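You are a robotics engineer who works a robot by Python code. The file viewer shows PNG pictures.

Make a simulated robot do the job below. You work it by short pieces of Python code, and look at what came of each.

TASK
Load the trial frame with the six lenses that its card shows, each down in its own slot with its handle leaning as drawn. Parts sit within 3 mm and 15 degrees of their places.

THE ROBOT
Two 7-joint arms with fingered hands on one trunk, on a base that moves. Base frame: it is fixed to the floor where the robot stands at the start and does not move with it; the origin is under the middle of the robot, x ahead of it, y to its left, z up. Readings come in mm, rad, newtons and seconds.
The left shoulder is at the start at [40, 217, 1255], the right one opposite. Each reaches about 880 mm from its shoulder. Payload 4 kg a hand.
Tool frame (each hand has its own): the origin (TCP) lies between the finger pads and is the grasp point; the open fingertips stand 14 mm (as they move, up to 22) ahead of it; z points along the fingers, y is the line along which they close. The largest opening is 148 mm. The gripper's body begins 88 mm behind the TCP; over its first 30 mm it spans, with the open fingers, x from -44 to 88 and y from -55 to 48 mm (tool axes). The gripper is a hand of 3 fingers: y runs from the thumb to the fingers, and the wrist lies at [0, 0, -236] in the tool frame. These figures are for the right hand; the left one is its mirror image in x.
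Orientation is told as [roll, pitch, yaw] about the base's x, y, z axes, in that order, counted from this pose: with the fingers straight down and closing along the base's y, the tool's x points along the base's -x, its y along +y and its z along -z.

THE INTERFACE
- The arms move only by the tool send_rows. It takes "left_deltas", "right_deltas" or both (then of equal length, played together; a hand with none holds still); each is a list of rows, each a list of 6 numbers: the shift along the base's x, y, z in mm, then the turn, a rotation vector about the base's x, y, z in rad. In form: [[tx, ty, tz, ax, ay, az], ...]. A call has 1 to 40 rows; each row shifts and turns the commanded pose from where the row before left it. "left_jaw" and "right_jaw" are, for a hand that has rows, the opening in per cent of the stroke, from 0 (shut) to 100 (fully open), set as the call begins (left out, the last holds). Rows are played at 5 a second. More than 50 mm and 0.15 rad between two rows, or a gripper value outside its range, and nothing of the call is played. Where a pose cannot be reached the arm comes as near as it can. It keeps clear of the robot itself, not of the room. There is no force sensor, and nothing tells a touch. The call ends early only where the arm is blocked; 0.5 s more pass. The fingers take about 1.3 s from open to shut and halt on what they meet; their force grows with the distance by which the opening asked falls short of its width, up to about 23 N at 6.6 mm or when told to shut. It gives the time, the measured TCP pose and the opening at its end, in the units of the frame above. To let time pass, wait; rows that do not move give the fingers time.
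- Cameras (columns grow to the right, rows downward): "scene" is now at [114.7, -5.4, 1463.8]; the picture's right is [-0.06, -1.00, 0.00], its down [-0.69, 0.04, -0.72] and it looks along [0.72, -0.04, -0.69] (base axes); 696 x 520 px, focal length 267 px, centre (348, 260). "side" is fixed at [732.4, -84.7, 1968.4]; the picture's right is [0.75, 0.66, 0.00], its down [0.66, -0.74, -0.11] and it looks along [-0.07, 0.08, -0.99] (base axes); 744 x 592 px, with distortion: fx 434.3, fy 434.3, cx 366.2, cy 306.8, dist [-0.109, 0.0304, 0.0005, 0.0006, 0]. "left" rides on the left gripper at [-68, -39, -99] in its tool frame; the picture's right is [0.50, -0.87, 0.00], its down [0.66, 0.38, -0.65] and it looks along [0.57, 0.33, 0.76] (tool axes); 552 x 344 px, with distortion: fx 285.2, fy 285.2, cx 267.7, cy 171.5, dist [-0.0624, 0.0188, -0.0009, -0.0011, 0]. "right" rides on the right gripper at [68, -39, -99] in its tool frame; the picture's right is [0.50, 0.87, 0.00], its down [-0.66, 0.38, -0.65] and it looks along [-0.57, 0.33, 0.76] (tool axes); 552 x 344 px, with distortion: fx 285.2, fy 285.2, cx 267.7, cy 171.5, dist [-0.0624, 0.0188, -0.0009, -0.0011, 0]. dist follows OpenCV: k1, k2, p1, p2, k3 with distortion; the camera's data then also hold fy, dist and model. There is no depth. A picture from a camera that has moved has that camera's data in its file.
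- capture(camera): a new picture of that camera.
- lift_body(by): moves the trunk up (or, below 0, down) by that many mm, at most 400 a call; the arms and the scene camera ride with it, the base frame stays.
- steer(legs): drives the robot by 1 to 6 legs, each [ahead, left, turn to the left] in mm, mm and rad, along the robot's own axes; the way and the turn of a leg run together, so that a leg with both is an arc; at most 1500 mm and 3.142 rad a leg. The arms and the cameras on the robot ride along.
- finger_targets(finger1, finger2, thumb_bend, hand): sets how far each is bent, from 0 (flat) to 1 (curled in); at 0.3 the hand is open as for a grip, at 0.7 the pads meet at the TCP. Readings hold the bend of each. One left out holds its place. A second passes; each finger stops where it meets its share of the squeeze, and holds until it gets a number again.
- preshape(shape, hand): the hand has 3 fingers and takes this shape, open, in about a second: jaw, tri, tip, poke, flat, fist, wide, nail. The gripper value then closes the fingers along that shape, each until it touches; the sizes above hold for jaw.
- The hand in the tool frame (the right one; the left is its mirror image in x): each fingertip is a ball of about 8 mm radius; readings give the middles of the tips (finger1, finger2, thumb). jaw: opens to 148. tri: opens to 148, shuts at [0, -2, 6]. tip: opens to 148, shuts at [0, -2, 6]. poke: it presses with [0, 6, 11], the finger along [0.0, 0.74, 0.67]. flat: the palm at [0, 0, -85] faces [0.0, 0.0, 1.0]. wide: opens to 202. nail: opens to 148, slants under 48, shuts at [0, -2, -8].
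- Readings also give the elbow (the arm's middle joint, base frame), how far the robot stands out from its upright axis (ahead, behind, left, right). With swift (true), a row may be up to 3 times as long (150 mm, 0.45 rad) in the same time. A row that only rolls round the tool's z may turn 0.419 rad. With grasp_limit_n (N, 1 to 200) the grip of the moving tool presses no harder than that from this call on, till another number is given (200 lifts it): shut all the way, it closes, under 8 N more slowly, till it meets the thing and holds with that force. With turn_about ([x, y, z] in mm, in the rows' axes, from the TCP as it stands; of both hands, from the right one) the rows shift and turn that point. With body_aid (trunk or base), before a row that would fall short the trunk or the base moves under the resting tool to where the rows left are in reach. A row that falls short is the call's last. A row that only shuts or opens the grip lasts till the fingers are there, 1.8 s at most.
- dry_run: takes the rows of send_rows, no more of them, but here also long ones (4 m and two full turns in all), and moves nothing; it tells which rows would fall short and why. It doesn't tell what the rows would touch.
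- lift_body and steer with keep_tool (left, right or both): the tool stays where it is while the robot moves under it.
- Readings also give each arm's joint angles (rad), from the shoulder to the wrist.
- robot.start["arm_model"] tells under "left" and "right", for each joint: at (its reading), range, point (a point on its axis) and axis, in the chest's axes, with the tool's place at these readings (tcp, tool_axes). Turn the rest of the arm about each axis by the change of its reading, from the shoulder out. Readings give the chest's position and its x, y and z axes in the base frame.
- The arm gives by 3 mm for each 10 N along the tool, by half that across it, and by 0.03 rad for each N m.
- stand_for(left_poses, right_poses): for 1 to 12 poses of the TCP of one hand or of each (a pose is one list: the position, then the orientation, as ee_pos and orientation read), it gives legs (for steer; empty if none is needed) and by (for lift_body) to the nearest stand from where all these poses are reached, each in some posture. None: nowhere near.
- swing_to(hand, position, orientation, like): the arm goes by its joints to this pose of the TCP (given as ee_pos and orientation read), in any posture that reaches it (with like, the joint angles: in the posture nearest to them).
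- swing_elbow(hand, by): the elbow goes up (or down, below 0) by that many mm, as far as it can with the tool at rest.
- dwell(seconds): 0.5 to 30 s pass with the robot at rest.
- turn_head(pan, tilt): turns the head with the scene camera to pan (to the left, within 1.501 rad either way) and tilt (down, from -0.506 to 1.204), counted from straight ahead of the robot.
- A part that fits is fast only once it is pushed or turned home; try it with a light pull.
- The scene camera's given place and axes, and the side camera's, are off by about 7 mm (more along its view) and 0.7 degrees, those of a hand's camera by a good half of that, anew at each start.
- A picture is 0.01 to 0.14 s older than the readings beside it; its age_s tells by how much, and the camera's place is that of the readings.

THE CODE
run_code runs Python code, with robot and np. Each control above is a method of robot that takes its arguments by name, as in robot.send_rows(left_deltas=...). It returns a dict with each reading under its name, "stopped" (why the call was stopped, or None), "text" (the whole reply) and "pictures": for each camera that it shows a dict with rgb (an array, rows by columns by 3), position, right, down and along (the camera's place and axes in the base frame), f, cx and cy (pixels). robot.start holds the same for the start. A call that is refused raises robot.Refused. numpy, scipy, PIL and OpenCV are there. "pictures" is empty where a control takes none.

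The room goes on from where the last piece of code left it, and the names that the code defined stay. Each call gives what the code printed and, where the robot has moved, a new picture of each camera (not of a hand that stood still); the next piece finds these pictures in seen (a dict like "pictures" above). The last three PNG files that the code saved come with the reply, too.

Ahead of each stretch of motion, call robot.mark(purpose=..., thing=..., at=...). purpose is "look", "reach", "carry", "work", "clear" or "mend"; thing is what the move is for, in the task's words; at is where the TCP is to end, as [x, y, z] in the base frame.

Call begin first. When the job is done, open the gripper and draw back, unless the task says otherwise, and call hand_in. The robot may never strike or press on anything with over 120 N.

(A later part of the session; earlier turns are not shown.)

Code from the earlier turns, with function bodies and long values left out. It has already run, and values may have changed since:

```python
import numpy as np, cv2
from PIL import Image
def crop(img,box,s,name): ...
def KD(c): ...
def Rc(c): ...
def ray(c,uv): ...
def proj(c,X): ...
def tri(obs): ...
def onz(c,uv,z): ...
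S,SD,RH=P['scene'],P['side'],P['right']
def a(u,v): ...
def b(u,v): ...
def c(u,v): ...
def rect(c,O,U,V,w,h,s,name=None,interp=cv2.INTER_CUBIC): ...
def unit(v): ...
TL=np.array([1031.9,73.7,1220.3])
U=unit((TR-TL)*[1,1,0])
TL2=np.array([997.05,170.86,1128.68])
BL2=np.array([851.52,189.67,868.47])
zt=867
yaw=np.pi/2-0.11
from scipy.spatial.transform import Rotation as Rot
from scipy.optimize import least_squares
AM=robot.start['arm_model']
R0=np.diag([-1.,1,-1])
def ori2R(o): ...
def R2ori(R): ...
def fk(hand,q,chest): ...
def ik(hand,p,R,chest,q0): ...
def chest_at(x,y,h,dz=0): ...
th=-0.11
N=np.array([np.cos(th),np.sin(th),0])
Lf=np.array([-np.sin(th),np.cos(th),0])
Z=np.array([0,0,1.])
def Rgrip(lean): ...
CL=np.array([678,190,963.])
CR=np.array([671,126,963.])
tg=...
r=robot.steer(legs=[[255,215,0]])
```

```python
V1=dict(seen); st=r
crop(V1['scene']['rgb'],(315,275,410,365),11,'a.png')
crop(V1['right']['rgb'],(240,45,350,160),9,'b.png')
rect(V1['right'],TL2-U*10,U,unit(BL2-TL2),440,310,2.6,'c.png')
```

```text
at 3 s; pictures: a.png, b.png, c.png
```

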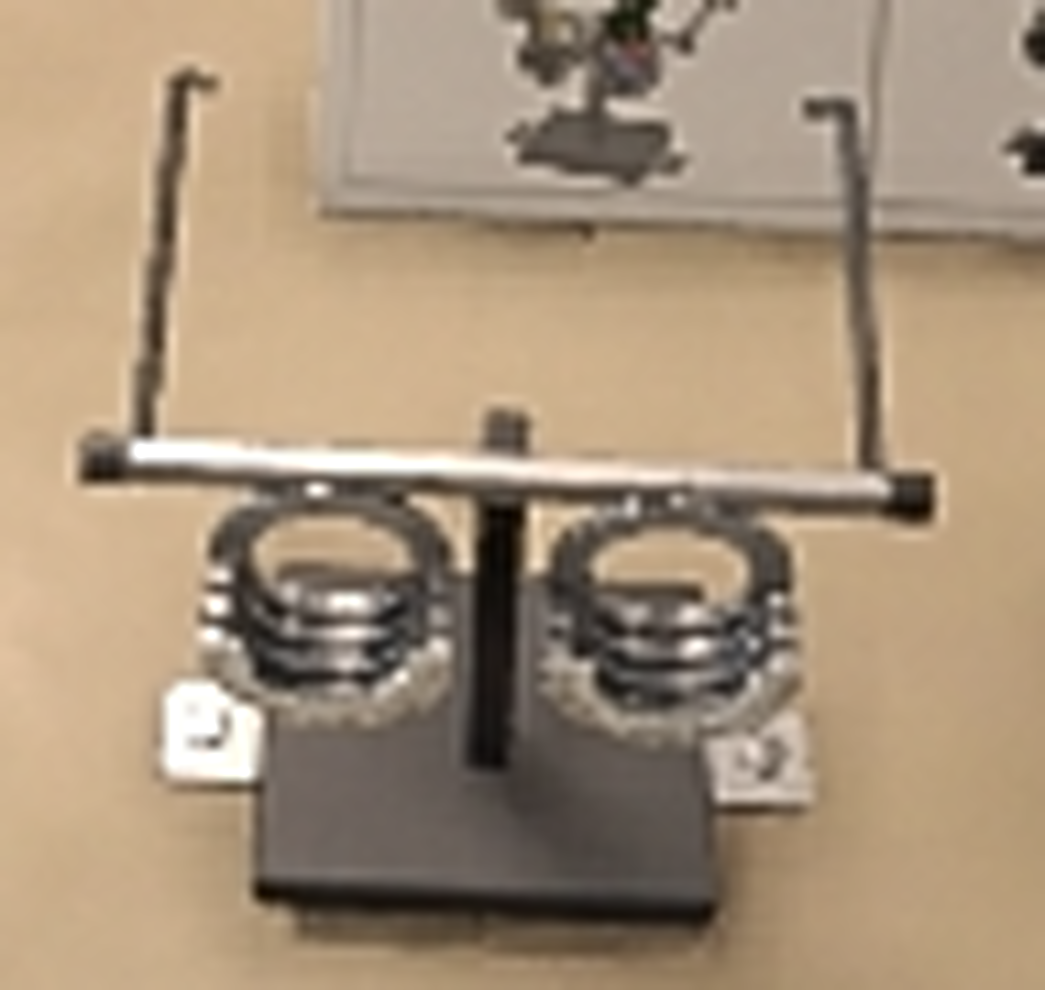

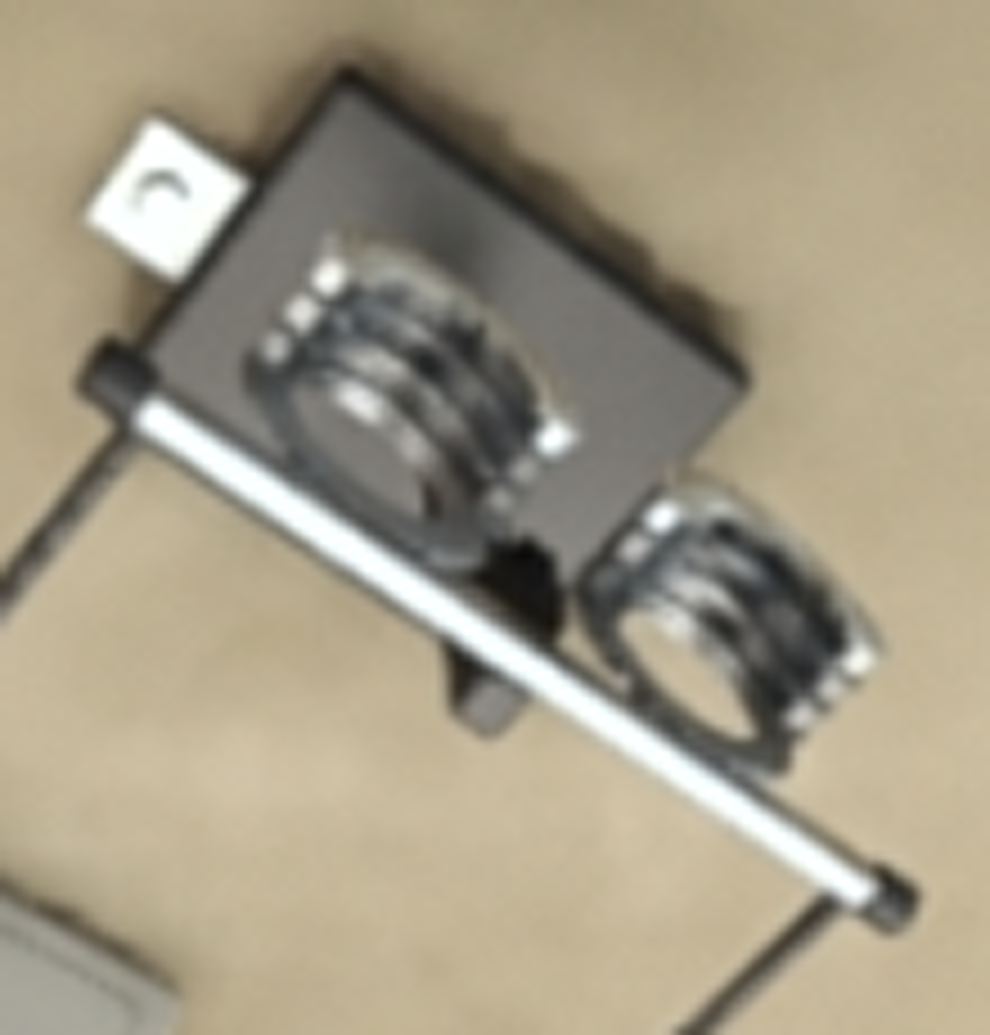

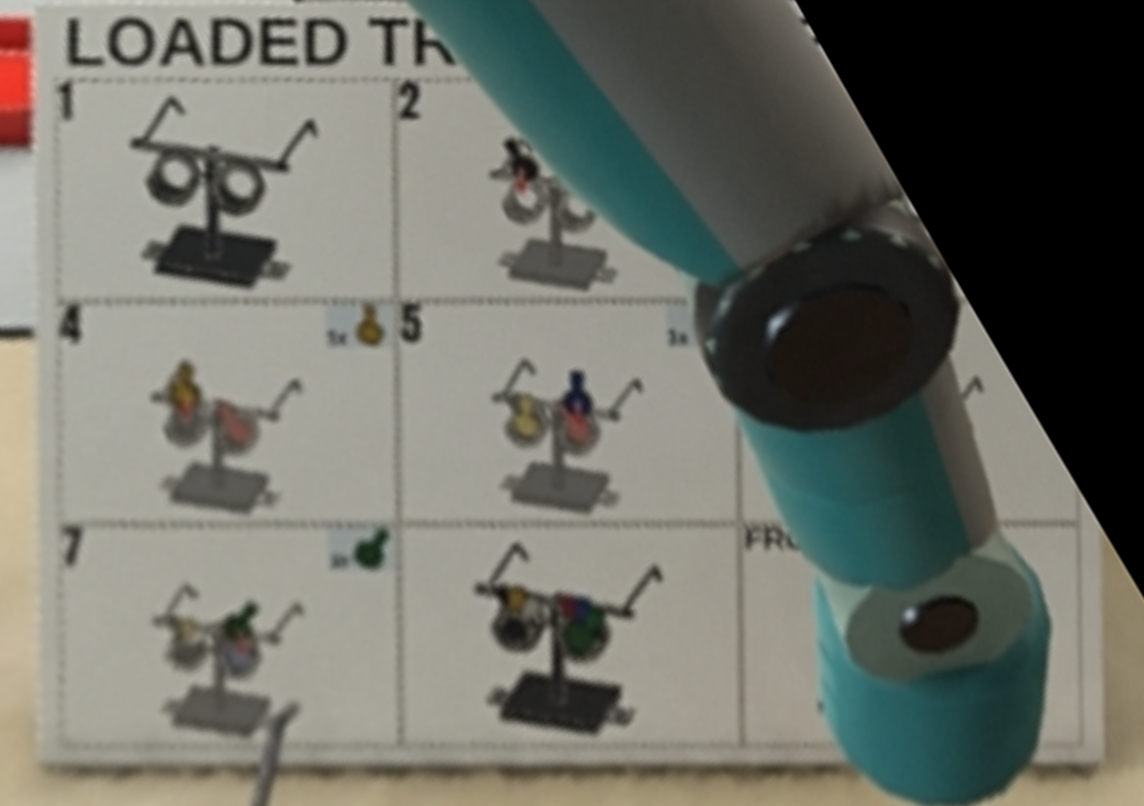

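```python
def cp(box,s): return lambda u,v: np.array([box[0]+(u+.5)/s-.5,box[1]+(v+.5)/s-.5])
a1=cp((315,275),11);b1=cp((240,45),9);c0=cp((270,190),10)
S1,R1=V1['scene'],V1['right']
for n,o in {'LL back':[(S1,a1(219,576)),(R1,b1(800,718))],'LL mid':[(S1,a1(216,605)),(R1,b1(830,688))],'LL front':[(S1,a1(210,637)),(R1,b1(858,660))],
 'RR back':[(S1,a1(780,603)),(R1,b1(274,348))],'RR mid':[(S1,a1(785,630)),(R1,b1(302,313))],'RR front':[(S1,a1(783,663)),(R1,b1(328,275))],
 'barL':[(S1,a1(103,458)),(R1,b1(890,897)),(RH,c0(687,752))],'barR':[(S1,a1(911,497)),(R1,b1(118,378)),(RH,c0(152,514))],
 'barL2':[(R1,b1(890,897)),(RH,c0(687,752))],'barR2':[(R1,b1(118,378)),(RH,c0(152,514))]}.items(): print(n,*tri(o))
CAM={}
for h in ('left','right'):
    Rt=ori2R(st[h+'_orientation']);pt=np.array(st[h+'_ee_pos'])
    CAM[h]=(Rt.T@(V1[h]['position']-pt), Rc(V1[h])@Rt)
    print(h,CAM[h])
def camat(h,p,R):
    c=dict(V1[h]);c['position']=p+R@CAM[h][0];M=CAM[h][1]@R.T
    c['right'],c['down'],c['along']=M;return c
```

```text
LL back [693.21 218.72 953.93] [array([-0.1, -0.2]), array([ 0. , -0.2])]
LL mid [686.03 219.41 954.53] [array([-0., -0.]), array([ 0. , -0.1])]
LL front [679.84 220.83 953.22] [array([-0. , -0.1]), array([ 0. , -0.1])]
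RR back [680.64 108.38 952.76] [array([-0.2, -0.3]), array([ 0. , -0.5])]
RR mid [673.   108.84 955.17] [array([-0.1, -0.2]), array([ 0. , -0.4])]
RR front [666.96 109.9  952.84] [array([-0.1, -0.1]), array([ 0. , -0.2])]
barL [703.7  238.71 982.3 ] [array([ 0.5, -0.4]), array([-0.5,  0.8]), array([ 0.9, -0.7])]
barR [685.79  84.1  982.24] [array([ 0.2, -1. ]), array([-0.8,  0. ]), array([ 1.2, -0.8])]
barL2 [700.75 234.41 986.89] [array([-0.9,  0. ]), array([0.6, 0. ])]
barR2 [685.75  83.3  984.13] [array([-1.4,  0.3]), array([ 0.9, -0.2])]
left (array([-69.42, -39.95, -99.47]), array([[ 0.5 , -0.87, -0.  ],
       [ 0.66,  0.38, -0.65],
       [ 0.57,  0.33,  0.76]]))
right (array([ 67.22, -40.07, -99.75]), array([[ 0.5 ,  0.87,  0.  ],
       [-0.66,  0.38, -0.65],
       [-0.56,  0.33,  0.76]]))
at 3 s; pictures: none, as the robot has not moved
```

```python
def chest(st): return np.array(st['chest position']),np.array(st['chest axes']).T
ch=chest(st)
def lookpose(h,campos,target,uv,roll):
    # camera at campos, target appears at pixel uv; roll about the line of sight (0: picture upright)
    d=unit(np.array(target)-campos);c=V1[h]
    dc=unit([(uv[0]-c['cx'])/c['f'],(uv[1]-c['cy'])/c['f'],1])
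    e1=unit(np.cross(d,Z));e2=np.cross(d,e1)
    Rr=Rot.from_rotvec(d*roll).as_matrix();W=np.c_[Rr@e1,Rr@e2,d]
    f1=unit(np.array([1,0,0])-dc*dc[0]);f2=np.cross(dc,f1);F=np.c_[f1,f2,dc]
    M=F@W.T  # world->cam
    R=M.T@CAM[h][1]
    return campos-R@CAM[h][0],R
CLm=np.array([685,197,955.]);CRm=np.array([678,133,955.])
ql=np.array(st['left_joint angles'])
rg=np.array(AM['left']['range'])
print('B')
for el in (25,32):
 for roll in (-150,-120,-90,-60,-30,0,30,60,90,120,150,180):
    cpos=CLm+200*(np.cos(np.radians(el))*Lf+np.sin(np.radians(el))*Z)
    p,R=lookpose('left',cpos,CLm+[0,-20,15],(268,90),np.radians(roll))
    q,e=ik('left',p,R,ch,ql);pts=fk('left',q,ch)[2]
    print(el,roll,'tcp',p.round(),'z',R[:,2],'q',q,round(e,1),'wr',pts[5].round(),'elb',pts[3].round())
print('A')
for roll in (-150,-120,-90,-60,-30,0,30,60,90,120,150,180):
    p,R=lookpose('left',np.array([880,420,1080.]),[1017,-60,940],(268,110),np.radians(roll))
    q,e=ik('left',p,R,ch,ql);pts=fk('left',q,ch)[2]
    print(roll,'tcp',p.round(),'z',R[:,2],'q',q,round(e,1),'wr',pts[5].round(),'elb',pts[3].round())
```

```text
B
25 -150 tcp [ 677.  253. 1024.] z [ 0.14 -0.75 -0.64] q [ 0.59  0.5  -0.47  2.2  -2.42  1.81  0.57] 0.0 wr [ 645.  431. 1175.] elb [505. 595. 997.]
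25 -120 tcp [ 666.  258. 1013.] z [ 0.28 -0.82 -0.5 ] q [ 0.34  0.49 -0.34  2.31 -2.44  1.58  0.09] 0.0 wr [ 599.  452. 1131.] elb [436. 596. 955.]
25 -90 tcp [663. 264. 999.] z [ 0.33 -0.89 -0.3 ] q [ 0.15  0.56 -0.32  2.25 -2.15  1.14 -0.48] 0.0 wr [ 584.  474. 1069.] elb [378. 619. 948.]
25 -60 tcp [667. 268. 984.] z [ 0.27 -0.96 -0.1 ] q [ 0.15  0.66 -0.45  2.04 -1.56  0.84 -1.38] 0.0 wr [ 603.  494. 1008.] elb [373. 646. 965.]
25 -30 tcp [679. 271. 974.] z [ 0.11 -0.99  0.05] q [ 0.19  0.51 -0.36  1.75 -1.4   1.23 -2.3 ] 0.0 wr [652. 505. 963.] elb [391. 602. 942.]
25 0 tcp [694. 271. 970.] z [-0.1  -0.99  0.1 ] q [ 0.32  0.38 -0.28  1.52 -1.57  1.66 -2.95] 11.8 wr [711. 502. 956.] elb [438. 560. 939.]
25 30 tcp [710. 268. 974.] z [-0.3  -0.95  0.05] q [ 0.45  0.49 -0.46  1.75 -1.57  1.46 -2.95] 106.9 wr [ 711.  472. 1046.] elb [470. 594. 972.]
25 60 tcp [720. 263. 985.] z [-0.45 -0.89 -0.1 ] q [ 0.78  0.69 -0.93  2.   -1.57  1.03 -2.95] 180.5 wr [ 681.  424. 1121.] elb [ 524.  646. 1056.]
25 90 tcp [724. 258. 999.] z [-0.5  -0.81 -0.29] q [ 1.53  0.44 -2.23  1.16 -2.59 -1.58 -1.02] 0.0 wr [ 843.  449. 1069.] elb [ 642.  565. 1224.]
25 120 tcp [ 719.  253. 1014.] z [-0.44 -0.75 -0.49] q [ 1.42  0.58 -1.72  1.38 -0.95  1.42  1.26] 0.0 wr [ 823.  429. 1130.] elb [ 620.  607. 1201.]
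25 150 tcp [ 708.  250. 1024.] z [-0.28 -0.71 -0.64] q [ 1.26  0.66 -1.34  1.67 -1.44  1.37  1.25] 0.0 wr [ 775.  419. 1175.] elb [ 596.  633. 1167.]
25 180 tcp [ 692.  251. 1028.] z [-0.07 -0.72 -0.69] q [ 0.83  0.55 -0.69  1.96 -2.14  1.77  0.98] 0.0 wr [ 709.  419. 1192.] elb [ 554.  607. 1055.]
32 -150 tcp [ 676.  244. 1031.] z [ 0.14 -0.68 -0.72] q [ 0.71  0.48 -0.58  2.23 -2.52  1.92  0.63] 0.0 wr [ 642.  404. 1202.] elb [ 536.  588. 1020.]
32 -120 tcp [ 665.  250. 1021.] z [ 0.29 -0.76 -0.58] q [ 0.48  0.54 -0.49  2.36 -2.54  1.64  0.22] 0.0 wr [ 597.  429. 1159.] elb [474. 608. 982.]
32 -90 tcp [ 662.  257. 1007.] z [ 0.34 -0.85 -0.39] q [ 0.26  0.61 -0.43  2.32 -2.31  1.2  -0.32] 0.0 wr [ 582.  459. 1100.] elb [409. 632. 966.]
32 -60 tcp [667. 264. 993.] z [ 0.27 -0.94 -0.2 ] q [ 0.49  0.91 -0.94  2.13 -1.49  0.43 -1.11] 0.0 wr [ 602.  485. 1041.] elb [ 432.  707. 1048.]
32 -30 tcp [679. 267. 983.] z [ 0.12 -0.99 -0.06] q [ 0.26  0.61 -0.46  1.85 -1.43  1.09 -2.14] 0.0 wr [651. 501. 998.] elb [406. 631. 965.]
32 0 tcp [694. 268. 980.] z [-0.1  -1.   -0.01] q [ 0.44  0.57 -0.58  1.57 -1.32  1.4  -2.91] 0.0 wr [717. 502. 983.] elb [461. 615. 979.]
32 30 tcp [709. 264. 983.] z [-0.3  -0.95 -0.06] q [ 0.54  0.54 -0.55  1.75 -1.57  1.45 -2.95] 85.6 wr [ 721.  469. 1062.] elb [489. 607. 992.]
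32 60 tcp [720. 258. 994.] z [-0.45 -0.87 -0.2 ] q [ 0.88  0.69 -1.01  1.98 -1.57  1.07 -2.95] 160.5 wr [ 691.  418. 1135.] elb [ 541.  646. 1077.]
32 90 tcp [ 723.  251. 1007.] z [-0.5  -0.77 -0.39] q [ 1.63  0.41 -2.3   1.23 -2.64 -1.48 -0.99] 0.0 wr [ 841.  434. 1100.] elb [ 646.  558. 1256.]
32 120 tcp [ 718.  245. 1021.] z [-0.44 -0.69 -0.58] q [ 1.42  0.56 -1.64  1.42 -1.12  1.45  1.45] 0.0 wr [ 821.  407. 1158.] elb [ 624.  600. 1205.]
32 150 tcp [ 707.  241. 1031.] z [-0.28 -0.64 -0.72] q [ 1.12  0.55 -1.04  1.69 -1.83  1.71  1.35] 0.0 wr [ 772.  391. 1201.] elb [ 602.  600. 1127.]
32 180 tcp [ 691.  241. 1035.] z [-0.06 -0.63 -0.77] q [ 0.86  0.45 -0.66  1.98 -2.36  2.03  0.95] 0.0 wr [ 706.  390. 1217.] elb [ 573.  574. 1054.]
A
-150 tcp [ 904.  295. 1065.] z [ 0.43 -0.64 -0.64] q [ 0.97  0.45 -0.61  1.56 -2.41  1.53  0.69] 0.0 wr [ 802.  446. 1215.] elb [ 592.  576. 1084.]
-120 tcp [ 895.  295. 1057.] z [ 0.61 -0.64 -0.47] q [ 0.71  0.37 -0.39  1.77 -2.62  1.4   0.27] 0.0 wr [ 751.  445. 1167.] elb [ 547.  555. 1011.]
-90 tcp [ 892.  297. 1046.] z [ 0.69 -0.68 -0.24] q [ 0.51  0.32 -0.27  1.79 -2.47  1.08 -0.29] 0.0 wr [ 728.  458. 1102.] elb [499. 539. 965.]
-60 tcp [ 894.  301. 1035.] z [ 0.65 -0.76 -0.01] q [ 0.49  0.42 -0.38  1.61 -1.77  0.66 -1.13] 0.0 wr [ 740.  480. 1037.] elb [485. 570. 969.]
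-30 tcp [ 901.  306. 1027.] z [ 0.49 -0.85  0.16] q [ 1.12  0.67 -1.68  1.26 -2.16 -0.84  0.19] 0.0 wr [784. 507. 989.] elb [ 575.  637. 1120.]
0 tcp [ 912.  309. 1024.] z [ 0.27 -0.94  0.23] q [ 1.14  0.47 -1.73  0.72 -2.22 -1.45  0.26] 0.0 wr [848. 530. 971.] elb [ 608.  570. 1109.]
30 tcp [ 923.  312. 1027.] z [ 0.03 -0.99  0.16] q [ 1.19  0.25 -1.98  0.19 -1.92 -1.99  0.23] 25.6 wr [ 885.  541. 1001.] elb [ 632.  495. 1111.]
60 tcp [ 931.  312. 1035.] z [-0.15 -0.99 -0.  ] q [ 1.29  0.24 -2.07  0.19 -2.01 -2.07 -0.14] 50.4 wr [ 906.  541. 1056.] elb [ 644.  495. 1142.]
90 tcp [ 935.  310. 1046.] z [-0.23 -0.94 -0.24] q [ 1.39  0.23 -2.05  0.19 -2.28 -2.06 -0.55] 52.5 wr [ 925.  529. 1118.] elb [ 655.  488. 1177.]
120 tcp [ 933.  306. 1057.] z [-0.19 -0.86 -0.47] q [ 1.43  0.2  -1.42  0.19 -1.34  2.02  0.88] 31.6 wr [ 937.  508. 1174.] elb [ 662.  476. 1209.]
150 tcp [ 925.  302. 1065.] z [-0.03 -0.77 -0.64] q [ 1.43  0.31 -1.23  0.56 -1.57  1.75  0.81] 0.0 wr [ 933.  483. 1215.] elb [ 655.  517. 1214.]
180 tcp [ 915.  298. 1068.] z [ 0.19 -0.69 -0.7 ] q [ 1.25  0.48 -0.96  1.18 -1.93  1.5   0.91] 0.0 wr [ 869.  460. 1233.] elb [ 625.  579. 1165.]
at 3 s; pictures: none, as the robot has not moved
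```

```python
from scipy.spatial.transform import Slerp
from math import comb
def meas(st,h): return np.array(st[h+'_ee_pos'],float),ori2R(st[h+'_orientation'])
CMD={h:meas(st,h) for h in ('left','right')}
def ease(n,k=0.6):
    t=np.linspace(0,1,n+1); return (1-k)*t+k*(0.5-0.5*np.cos(np.pi*t))
def path(p0,R0_,p1,R1_,via=(),n=None,vmax=42,wmax=0.13,rspan=(0,1),k=0.6):
    cps=[np.array(p0,float)]+[np.array(v,float) for v in via]+[np.array(p1,float)];m=len(cps)-1
    tt=np.linspace(0,1,400)
    B=sum(comb(m,i)*((1-tt)**(m-i)*tt**i)[:,None]*cps[i] for i in range(m+1))
    L=np.r_[0,np.cumsum(np.linalg.norm(np.diff(B,axis=0),axis=1))]
    sl=Slerp([0,1],Rot.from_matrix([R0_,R1_]))
    nn=n or 1
    while True:
        s=ease(nn,k)
        ps=np.array([np.interp(s*L[-1],L,B[:,j]) for j in range(3)]).T if L[-1]>1e-6 else np.repeat(B[:1],nn+1,0)
        Rs=sl(np.clip((s-rspan[0])/(rspan[1]-rspan[0]),0,1))
        dp=np.diff(ps,axis=0);dr=(Rs[1:]*Rs[:-1].inv()).as_rotvec()
        if np.linalg.norm(dp,axis=1).max()<=vmax and np.linalg.norm(dr,axis=1).max()<=wmax: break
        nn+=1
    return np.c_[dp,dr]
def advance(pose,rows):
    p,R=pose;p=p.copy()
    for w in rows: p=p+w[:3];R=Rot.from_rotvec(w[3:]).as_matrix()@R
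    return p,R
LOG=[]
def send(left=None,right=None,**kw):
    global st
    a={}
    if left is not None: a['left_deltas']=np.asarray(left).tolist()
    if right is not None: a['right_deltas']=np.asarray(right).tolist()
    st=robot.send_rows(**a,**kw)
    for h,rows in (('left',left),('right',right)):
        if rows is None: continue
        CMD[h]=advance(CMD[h],np.asarray(rows,float));p,R=meas(st,h)
        print(h,'t',st['t'],'pos',p,'err',p-CMD[h][0],'rot err deg',np.degrees(Rot.from_matrix(R@CMD[h][1].T).as_rotvec()),'gap',st[h+'_finger_gap'],'tips',st[h+'_fingertips'],'q',st[h+'_joint angles'])
    if st['stopped']: print('STOPPED',st['stopped'])
    LOG.append(st);return st
th=-0.111
N=np.array([np.cos(th),np.sin(th),0]); Lf=np.array([-np.sin(th),np.cos(th),0])
pA,RA=lookpose('left',np.array([880,425,1080.]),[1017,-60,950],(268,75),np.radians(-105))
pH=np.array([636,-152,985.])
rl=path(*CMD['left'],pA,RA);rr=path(*CMD['right'],pH,Rgrip(0),via=[[625,-140,1130]])
n=max(len(rl),len(rr))
rl=path(*CMD['left'],pA,RA,n=n);rr=path(*CMD['right'],pH,Rgrip(0),via=[[625,-140,1130]],n=n)
print(n,pA,RA)
print(robot.dry_run(left_deltas=rl.tolist(),right_deltas=rr.tolist())['text'])
```

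```text
19 [ 878.73  299.12 1058.53] [[-0.49 -0.65  0.59]
 [-0.65 -0.18 -0.74]
 [ 0.59 -0.74 -0.33]]
every row is in reach
left fingertips at the last pose, as now bent (base frame): [[890.0, 334.0, 985.0], [821.0, 242.0, 1068.0], [935.0, 311.0, 1118.0]]
right fingertips at the last pose, as now bent (base frame): [[587.0, -218.0, 980.0], [603.0, -77.0, 980.0], [717.0, -161.0, 980.0]]
at 3 s; pictures: scene, side
```

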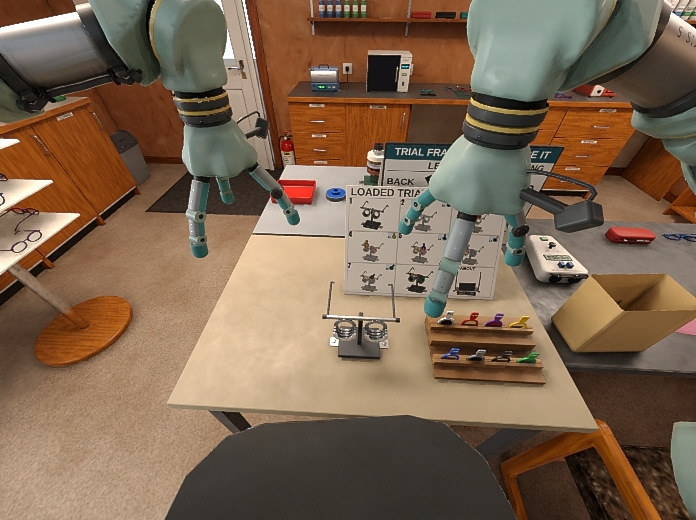

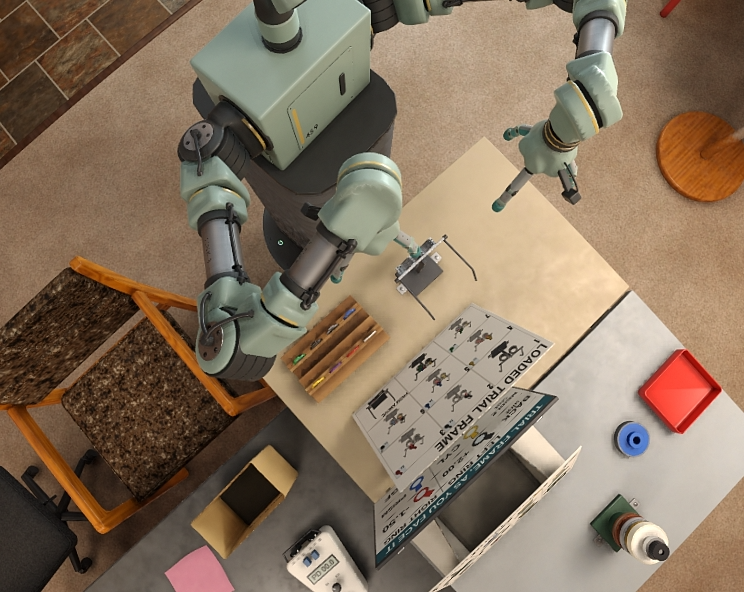

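```python
robot.mark(purpose="look",thing="the card's front row, hidden behind the sheet",at=pA.round().tolist())
send(left=rl,left_jaw=3)
VA=dict(st['pictures']);print(VA.keys())
cA=VA['left']
rect(cA,TL-U*10+[0,0,10],U,[0,0,-1],450,380,2.4,'a.png')
```

```text
left t 7.9 pos [ 881.   300.2 1056.6] err [ 2.27  1.08 -1.93] rot err deg [ 0.03 -0.08  0.21] gap 4.6 tips [[-8.8, 5.4, 5.8], [8.9, 5.3, 6.0], [0.4, -10.6, 6.3]] q [0.817, 0.7, -0.808, 1.794, -2.129, 0.742, 0.325]
dict_keys([])
Traceback (most recent call last):
  File "code11", line 5, in <module>
    cA=VA['left']
       ~~^^^^^^^^
KeyError: 'left'
at 8 s; pictures: scene, left, side
```

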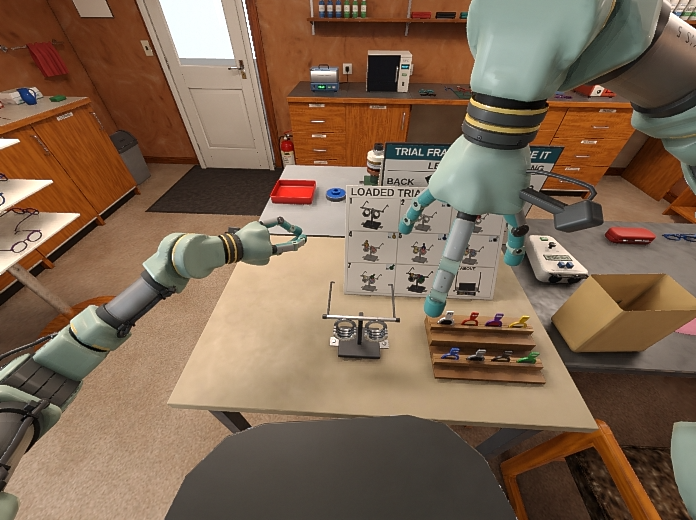

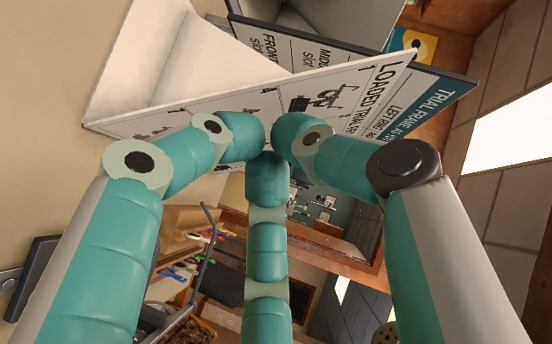

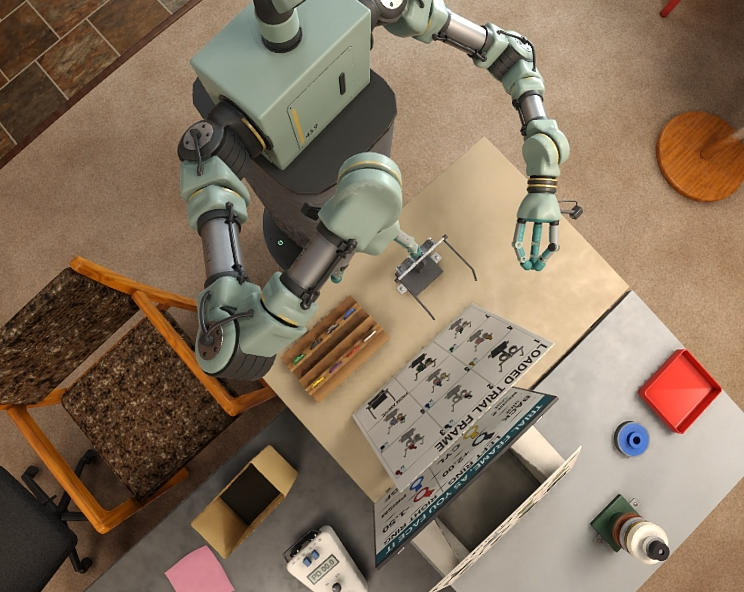

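```python
VA=dict(seen);cA=VA['left'];stA=st
rect(cA,TL-U*10+[0,0,10],U,[0,0,-1],450,380,2.4,'a.png')
crop(cA['rgb'],(70,0,490,160),3,'b.png')
crop(VA['side']['rgb'],(490,150,600,280),8,'c.png')
print(cA['position'],proj(cA,[1017,-60,950]),proj(cA,TL),proj(cA,TL2),proj(cA,BL2))
Rt=ori2R(st['left_orientation']);pt=np.array(st['left_ee_pos']);print(Rt.T@(cA['position']-pt))
print(st['text'])
```

```text
[ 880.6  424.5 1078.7] [268.47  77.18] [473.16  89.94] [413.61  64.55] [ 91.68 133.32]
[-67.5  -39.31 -99.18]
t: 7.9
left_ee_pos: [881.0, 300.2, 1056.6]
left_orientation: [-1.156, 0.625, 0.927]
left_finger_gap: 4.6
left_shape: jaw
left_bend: [0.69, 0.69, 0.69]
left_fingertips: [[-8.8, 5.4, 5.8], [8.9, 5.3, 6.0], [0.4, -10.6, 6.3]]
left_joint angles: [0.817, 0.7, -0.808, 1.794, -2.129, 0.742, 0.325]
left_elbow: [529.9, 652.5, 1068.1]
right_ee_pos: [610.2, 63.8, 1230.8]
right_orientation: [0.001, 0.003, -0.007]
right_finger_gap: 147.7
right_shape: jaw
right_bend: [0.3, 0.3, 0.3]
right_fingertips: [[70.8, 41.1, 6.1], [-71.0, 41.2, 5.4], [0.0, -82.3, 6.1]]
right_joint angles: [1.908, 0.635, -1.211, 2.101, -1.95, 2.412, 2.257]
right_elbow: [585.3, -194.8, 1368.5]
left joints allow a turn about the tool's z of: [4.712, -3.665]
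trunk travel left (down, up): [-425.0, 81.0]
robot x, y, heading: [258.6, 215.2, -0.008]
stands out: [643.0, 276.0, 516.0, 483.0]
chest position: [264.5, 216.1, 1255.3]
chest axes: [[1.0, -0.0075, -0.0043], [0.0075, 1.0, -0.0002], [0.0043, 0.0002, 1.0]]
head pan, tilt: [-0.061, 0.763]
at 8 s; pictures: a.png, b.png, c.png
```

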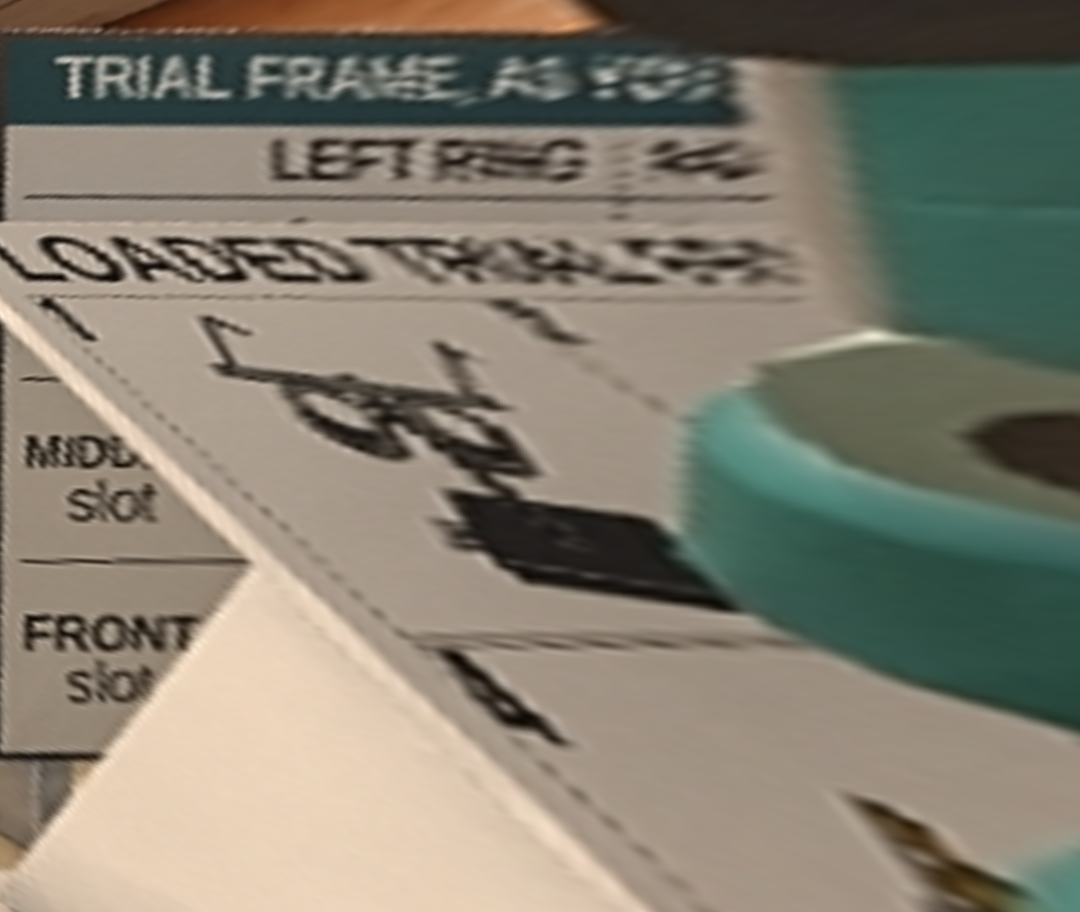

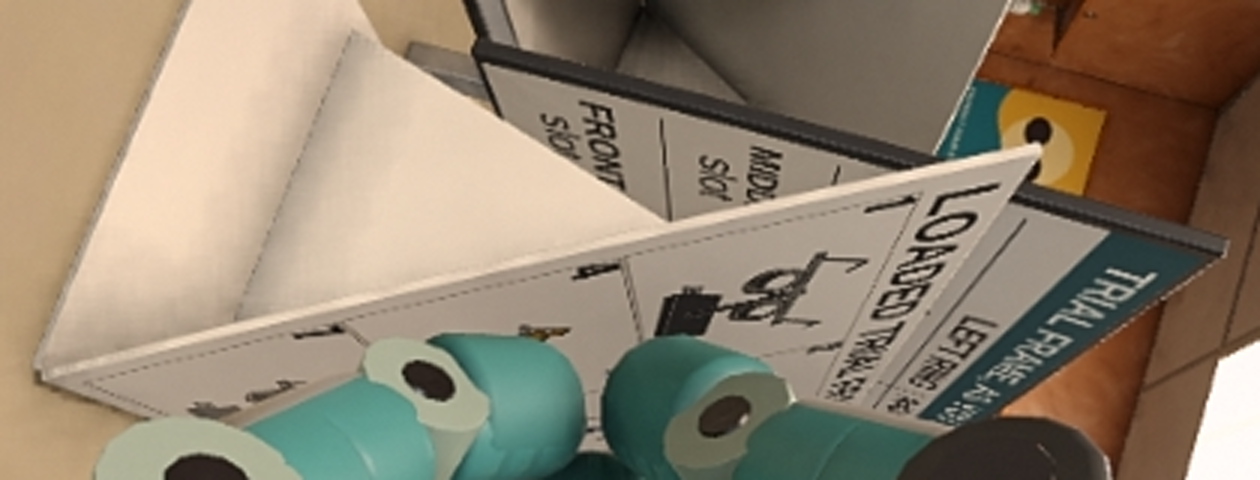

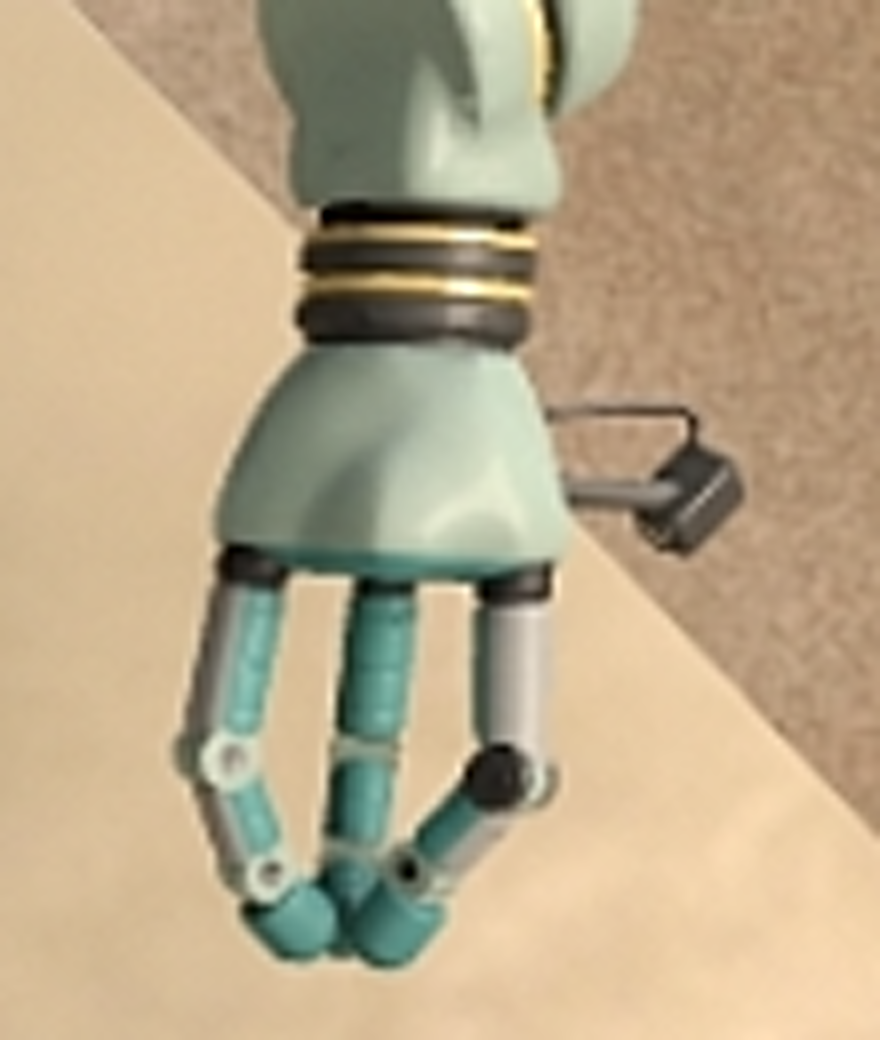

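```python
bb=cp((70,0),3)
g0=onz(cA,bb(355,33),870);g1=onz(cA,bb(240,320),870);print(g0,g1,onz(cA,bb(40,372),868))
def onplane(c,uv,p0,n):
    d=ray(c,uv);p=np.array(c['position']);return p+d*((p0-p)@n)/(d@n)
e0=onplane(cA,bb(385,48),g0,Lf);e1=onplane(cA,bb(665,220),g0,Lf);print(e0,e1)
# local coords: a along N, b along Lf
loc=lambda X:np.array([X@N,X@Lf,X[2]])
for n,X in dict(g0=g0,g1=g1,e0=e0,e1=e1,TL=TL,TL2=TL2,BL2=BL2,cam=cA['position']).items(): print(n,loc(X))
cell=TL+U*135;cell[2]=950;print(loc(cell),cell)
C=loc(cell);E0,E1=loc(e0),loc(e1);T2,B2=loc(TL2),loc(BL2)
for bq in (430,520):
 for aa in (830,860,890,920,950):
  for zz in (1000,1050,1100,1150,1200):
    cam=np.array([aa,bq,zz])
    x=C+(cam-C)*(E0[1]-C[1])/(cam[1]-C[1]);mg=x[2]-(E0[2]+(E1[2]-E0[2])*(x[0]-E0[0])/(E1[0]-E0[0]))
    y=C+(cam-C)*(T2[1]-C[1])/(cam[1]-C[1]);ms=y[0]-(B2[0]+(T2[0]-B2[0])*(y[2]-B2[2])/(T2[2]-B2[2]))
    if mg>0 and ms>0: print(cam,'over prop',round(mg),'behind sheet',round(ms),'graze',round(np.degrees(np.arcsin((C[0]-aa)/np.linalg.norm(cam-C)))))
```

```text
[1023.56  103.93  870.  ] [896.43 117.6  870.  ] [858.69 202.36 868.  ]
[1020.25  104.3   885.2 ] [ 981.01  108.67 1018.31]
g0 [1005.75  216.67  870.  ]
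g1 [877.89 216.18 870.  ]
e0 [1002.42  216.67  885.2 ]
e1 [ 962.93  216.67 1018.31]
TL [1017.39  187.55 1220.3 ]
TL2 [ 971.99  280.25 1128.68]
BL2 [825.27 282.83 868.47]
cam [ 828.16  519.43 1078.7 ]
[1017.48   52.55  950.  ] [1017.04  -60.48  950.  ]
[ 890  430 1150] over prop 16 behind sheet 1 graze 17
[ 920  430 1050] over prop 16 behind sheet 53 graze 14
[ 920  430 1100] over prop 38 behind sheet 36 graze 13
[ 920  430 1150] over prop 60 behind sheet 19 graze 13
[ 920  430 1200] over prop 81 behind sheet 2 graze 12
[ 950  430 1000] over prop 38 behind sheet 89 graze 10
[ 950  430 1050] over prop 60 behind sheet 72 graze 10
[ 950  430 1100] over prop 82 behind sheet 55 graze 9
[ 950  430 1150] over prop 104 behind sheet 38 graze 9
[ 950  430 1200] over prop 125 behind sheet 20 graze 8
[ 860  520 1200] over prop 17 behind sheet 1 graze 17
[ 890  520 1100] over prop 17 behind sheet 43 graze 15
[ 890  520 1150] over prop 35 behind sheet 29 graze 14
[ 890  520 1200] over prop 52 behind sheet 15 graze 14
[ 920  520 1000] over prop 18 behind sheet 85 graze 12
[ 920  520 1050] over prop 35 behind sheet 71 graze 12
[ 920  520 1100] over prop 53 behind sheet 58 graze 11
[ 920  520 1150] over prop 70 behind sheet 44 graze 11
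[ 920  520 1200] over prop 88 behind sheet 30 graze 10
[ 950  520 1000] over prop 53 behind sheet 100 graze 8
[ 950  520 1050] over prop 71 behind sheet 86 graze 8
[ 950  520 1100] over prop 88 behind sheet 72 graze 8
[ 950  520 1150] over prop 106 behind sheet 58 graze 8
[ 950  520 1200] over prop 123 behind sheet 45 graze 7
at 8 s; pictures: none, as the robot has not moved
```

```python
W=lambda a,b,z:a*N+b*Lf+z*Z
pA2,RA2=lookpose('left',W(915,487,1097),cell,(268,70),np.radians(-105))
rl=path(*CMD['left'],pA2,RA2,vmax=30)
print(pA2,len(rl));d=robot.dry_run(left_deltas=rl.tolist())['text'];print(d)
if 'every row is in reach' in d:
    robot.mark(purpose="look",thing="the card's front row, hidden behind the sheet",at=pA2.round().tolist())
    send(left=rl)
    cA2=robot.capture(camera='left')['pictures']['left']
    rect(cA2,TL-U*10+[0,0,10],U,[0,0,-1],450,380,2.4,'a.png')
    crop(cA2['rgb'],(200,20,360,120),7,'b.png')
```

```text
[ 940.59  260.3  1068.3 ] 4
every row is in reach
left fingertips at the last pose, as now bent (base frame): [[945.0, 261.0, 1058.0], [935.0, 251.0, 1068.0], [950.0, 256.0, 1074.0]]
left t 10.0 pos [ 941.5  259.7 1068.4] err [ 0.91 -0.6   0.1 ] rot err deg [0.03 0.2  0.03] gap 4.6 tips [[-8.8, 5.4, 5.8], [8.9, 5.3, 6.0], [0.4, -10.6, 6.3]] q [1.049, 0.518, -0.901, 1.374, -1.763, 0.895, -0.199]
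at 10 s; pictures: scene, left, side, a.png, b.png
```

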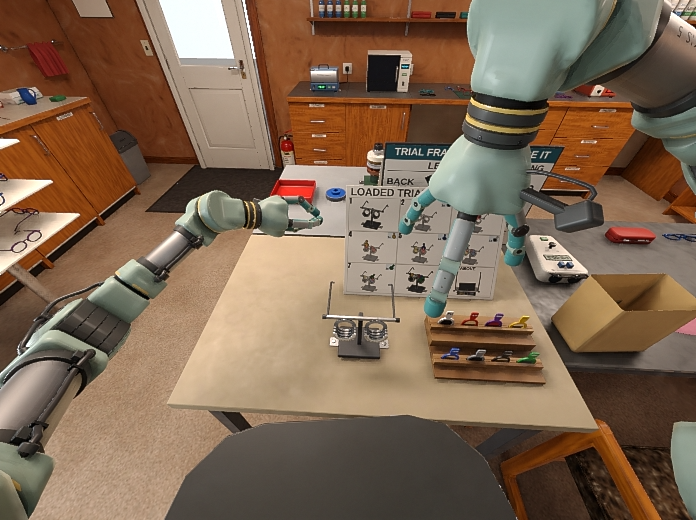

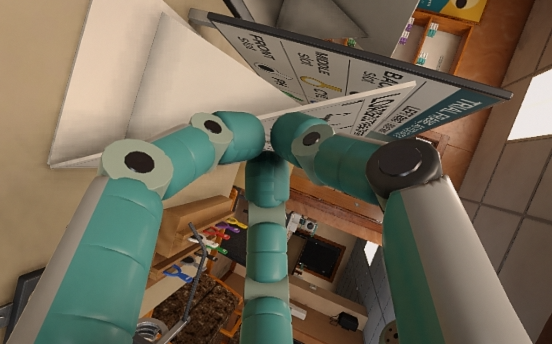

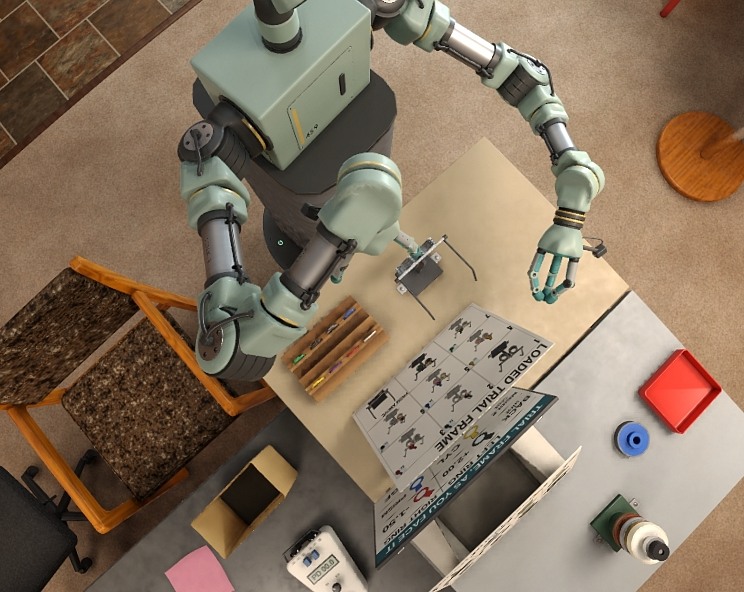

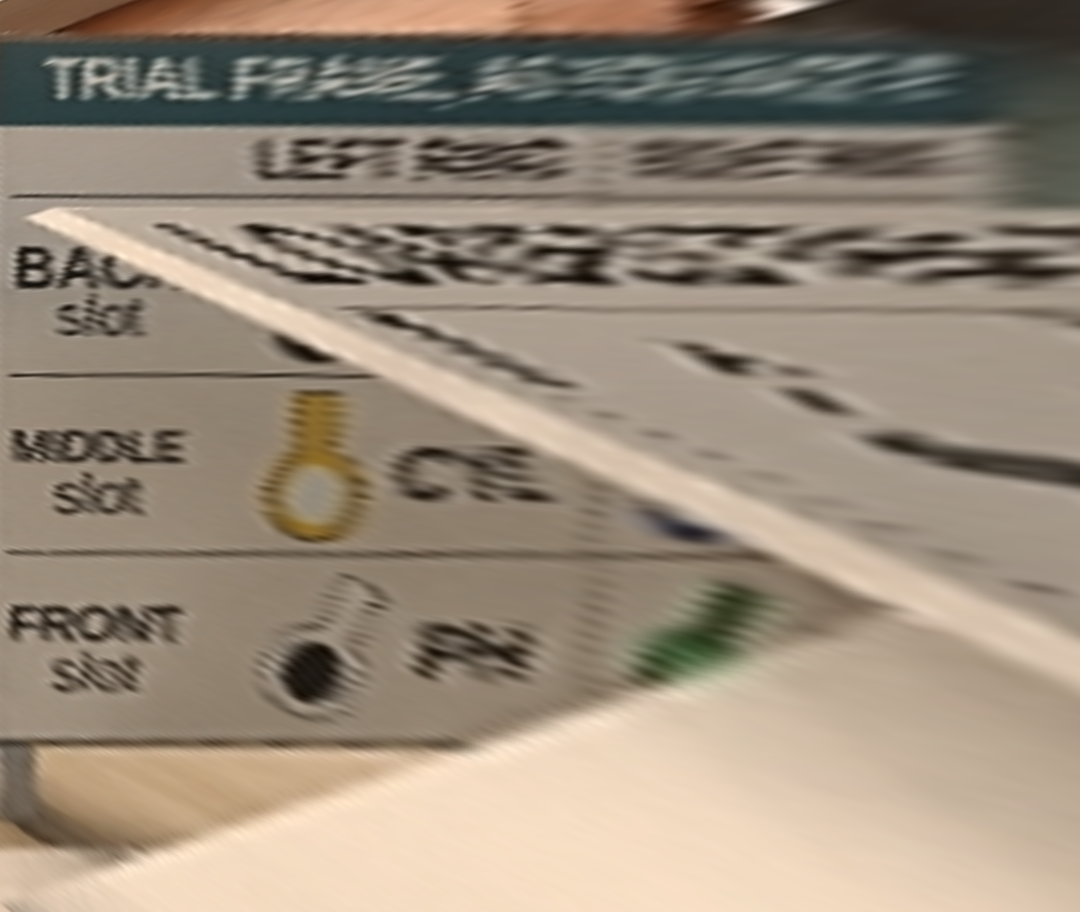

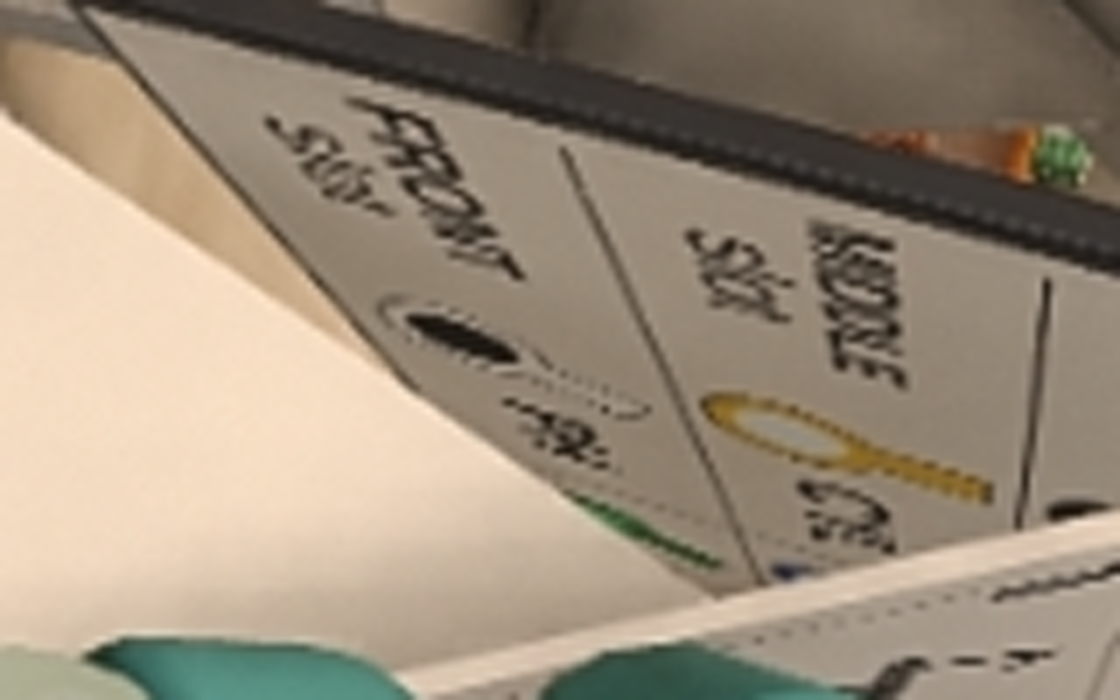

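```python
pB,RB=lookpose('left',W(661,480,1062),W(661,262,975),(268,66),np.radians(-90))
rl=path(*CMD['left'],pB,RB,via=[[810,335,1060]])
print(pB,loc(pB),RB,len(rl));d=robot.dry_run(left_deltas=rl.tolist())['text'];print(d)
if 'every row is in reach' in d:
    robot.mark(purpose="look",thing="the trial frame's slots, edge-on",at=pB.round().tolist())
    send(left=rl)
    cB=robot.capture(camera='left')['pictures']['left']
    def rot90(c,box,s,name):
        x0,y0,x1,y1=box
        im=cv2.resize(c['rgb'][y0:y1,x0:x1],None,fx=s,fy=s,interpolation=cv2.INTER_CUBIC)
        Image.fromarray(np.rot90(im)).save(name)
    crop(cB['rgb'],(180,5,340,115),8,'a.png')
    print(st['left_elbow'])
```

```text
[ 657.8   296.38 1016.95] [ 620.92  367.42 1016.95] [[-0.86 -0.45  0.25]
 [-0.38  0.21 -0.9 ]
 [ 0.35 -0.87 -0.35]] 10
every row is in reach
left fingertips at the last pose, as now bent (base frame): [[665.0, 296.0, 1007.0], [649.0, 289.0, 1014.0], [664.0, 290.0, 1024.0]]
left t 12.8 pos [ 656.8  298.  1017.7] err [-1.    1.62  0.75] rot err deg [-0.12 -0.06  0.02] gap 4.9 tips [[-8.8, 5.4, 5.8], [8.9, 5.3, 6.0], [0.4, -10.6, 6.3]] q [0.506, 1.012, -0.819, 2.253, -1.73, 0.649, -0.349]
[424.0, 732.1, 1080.8]
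at 13 s; pictures: scene, left, side, a.png
```

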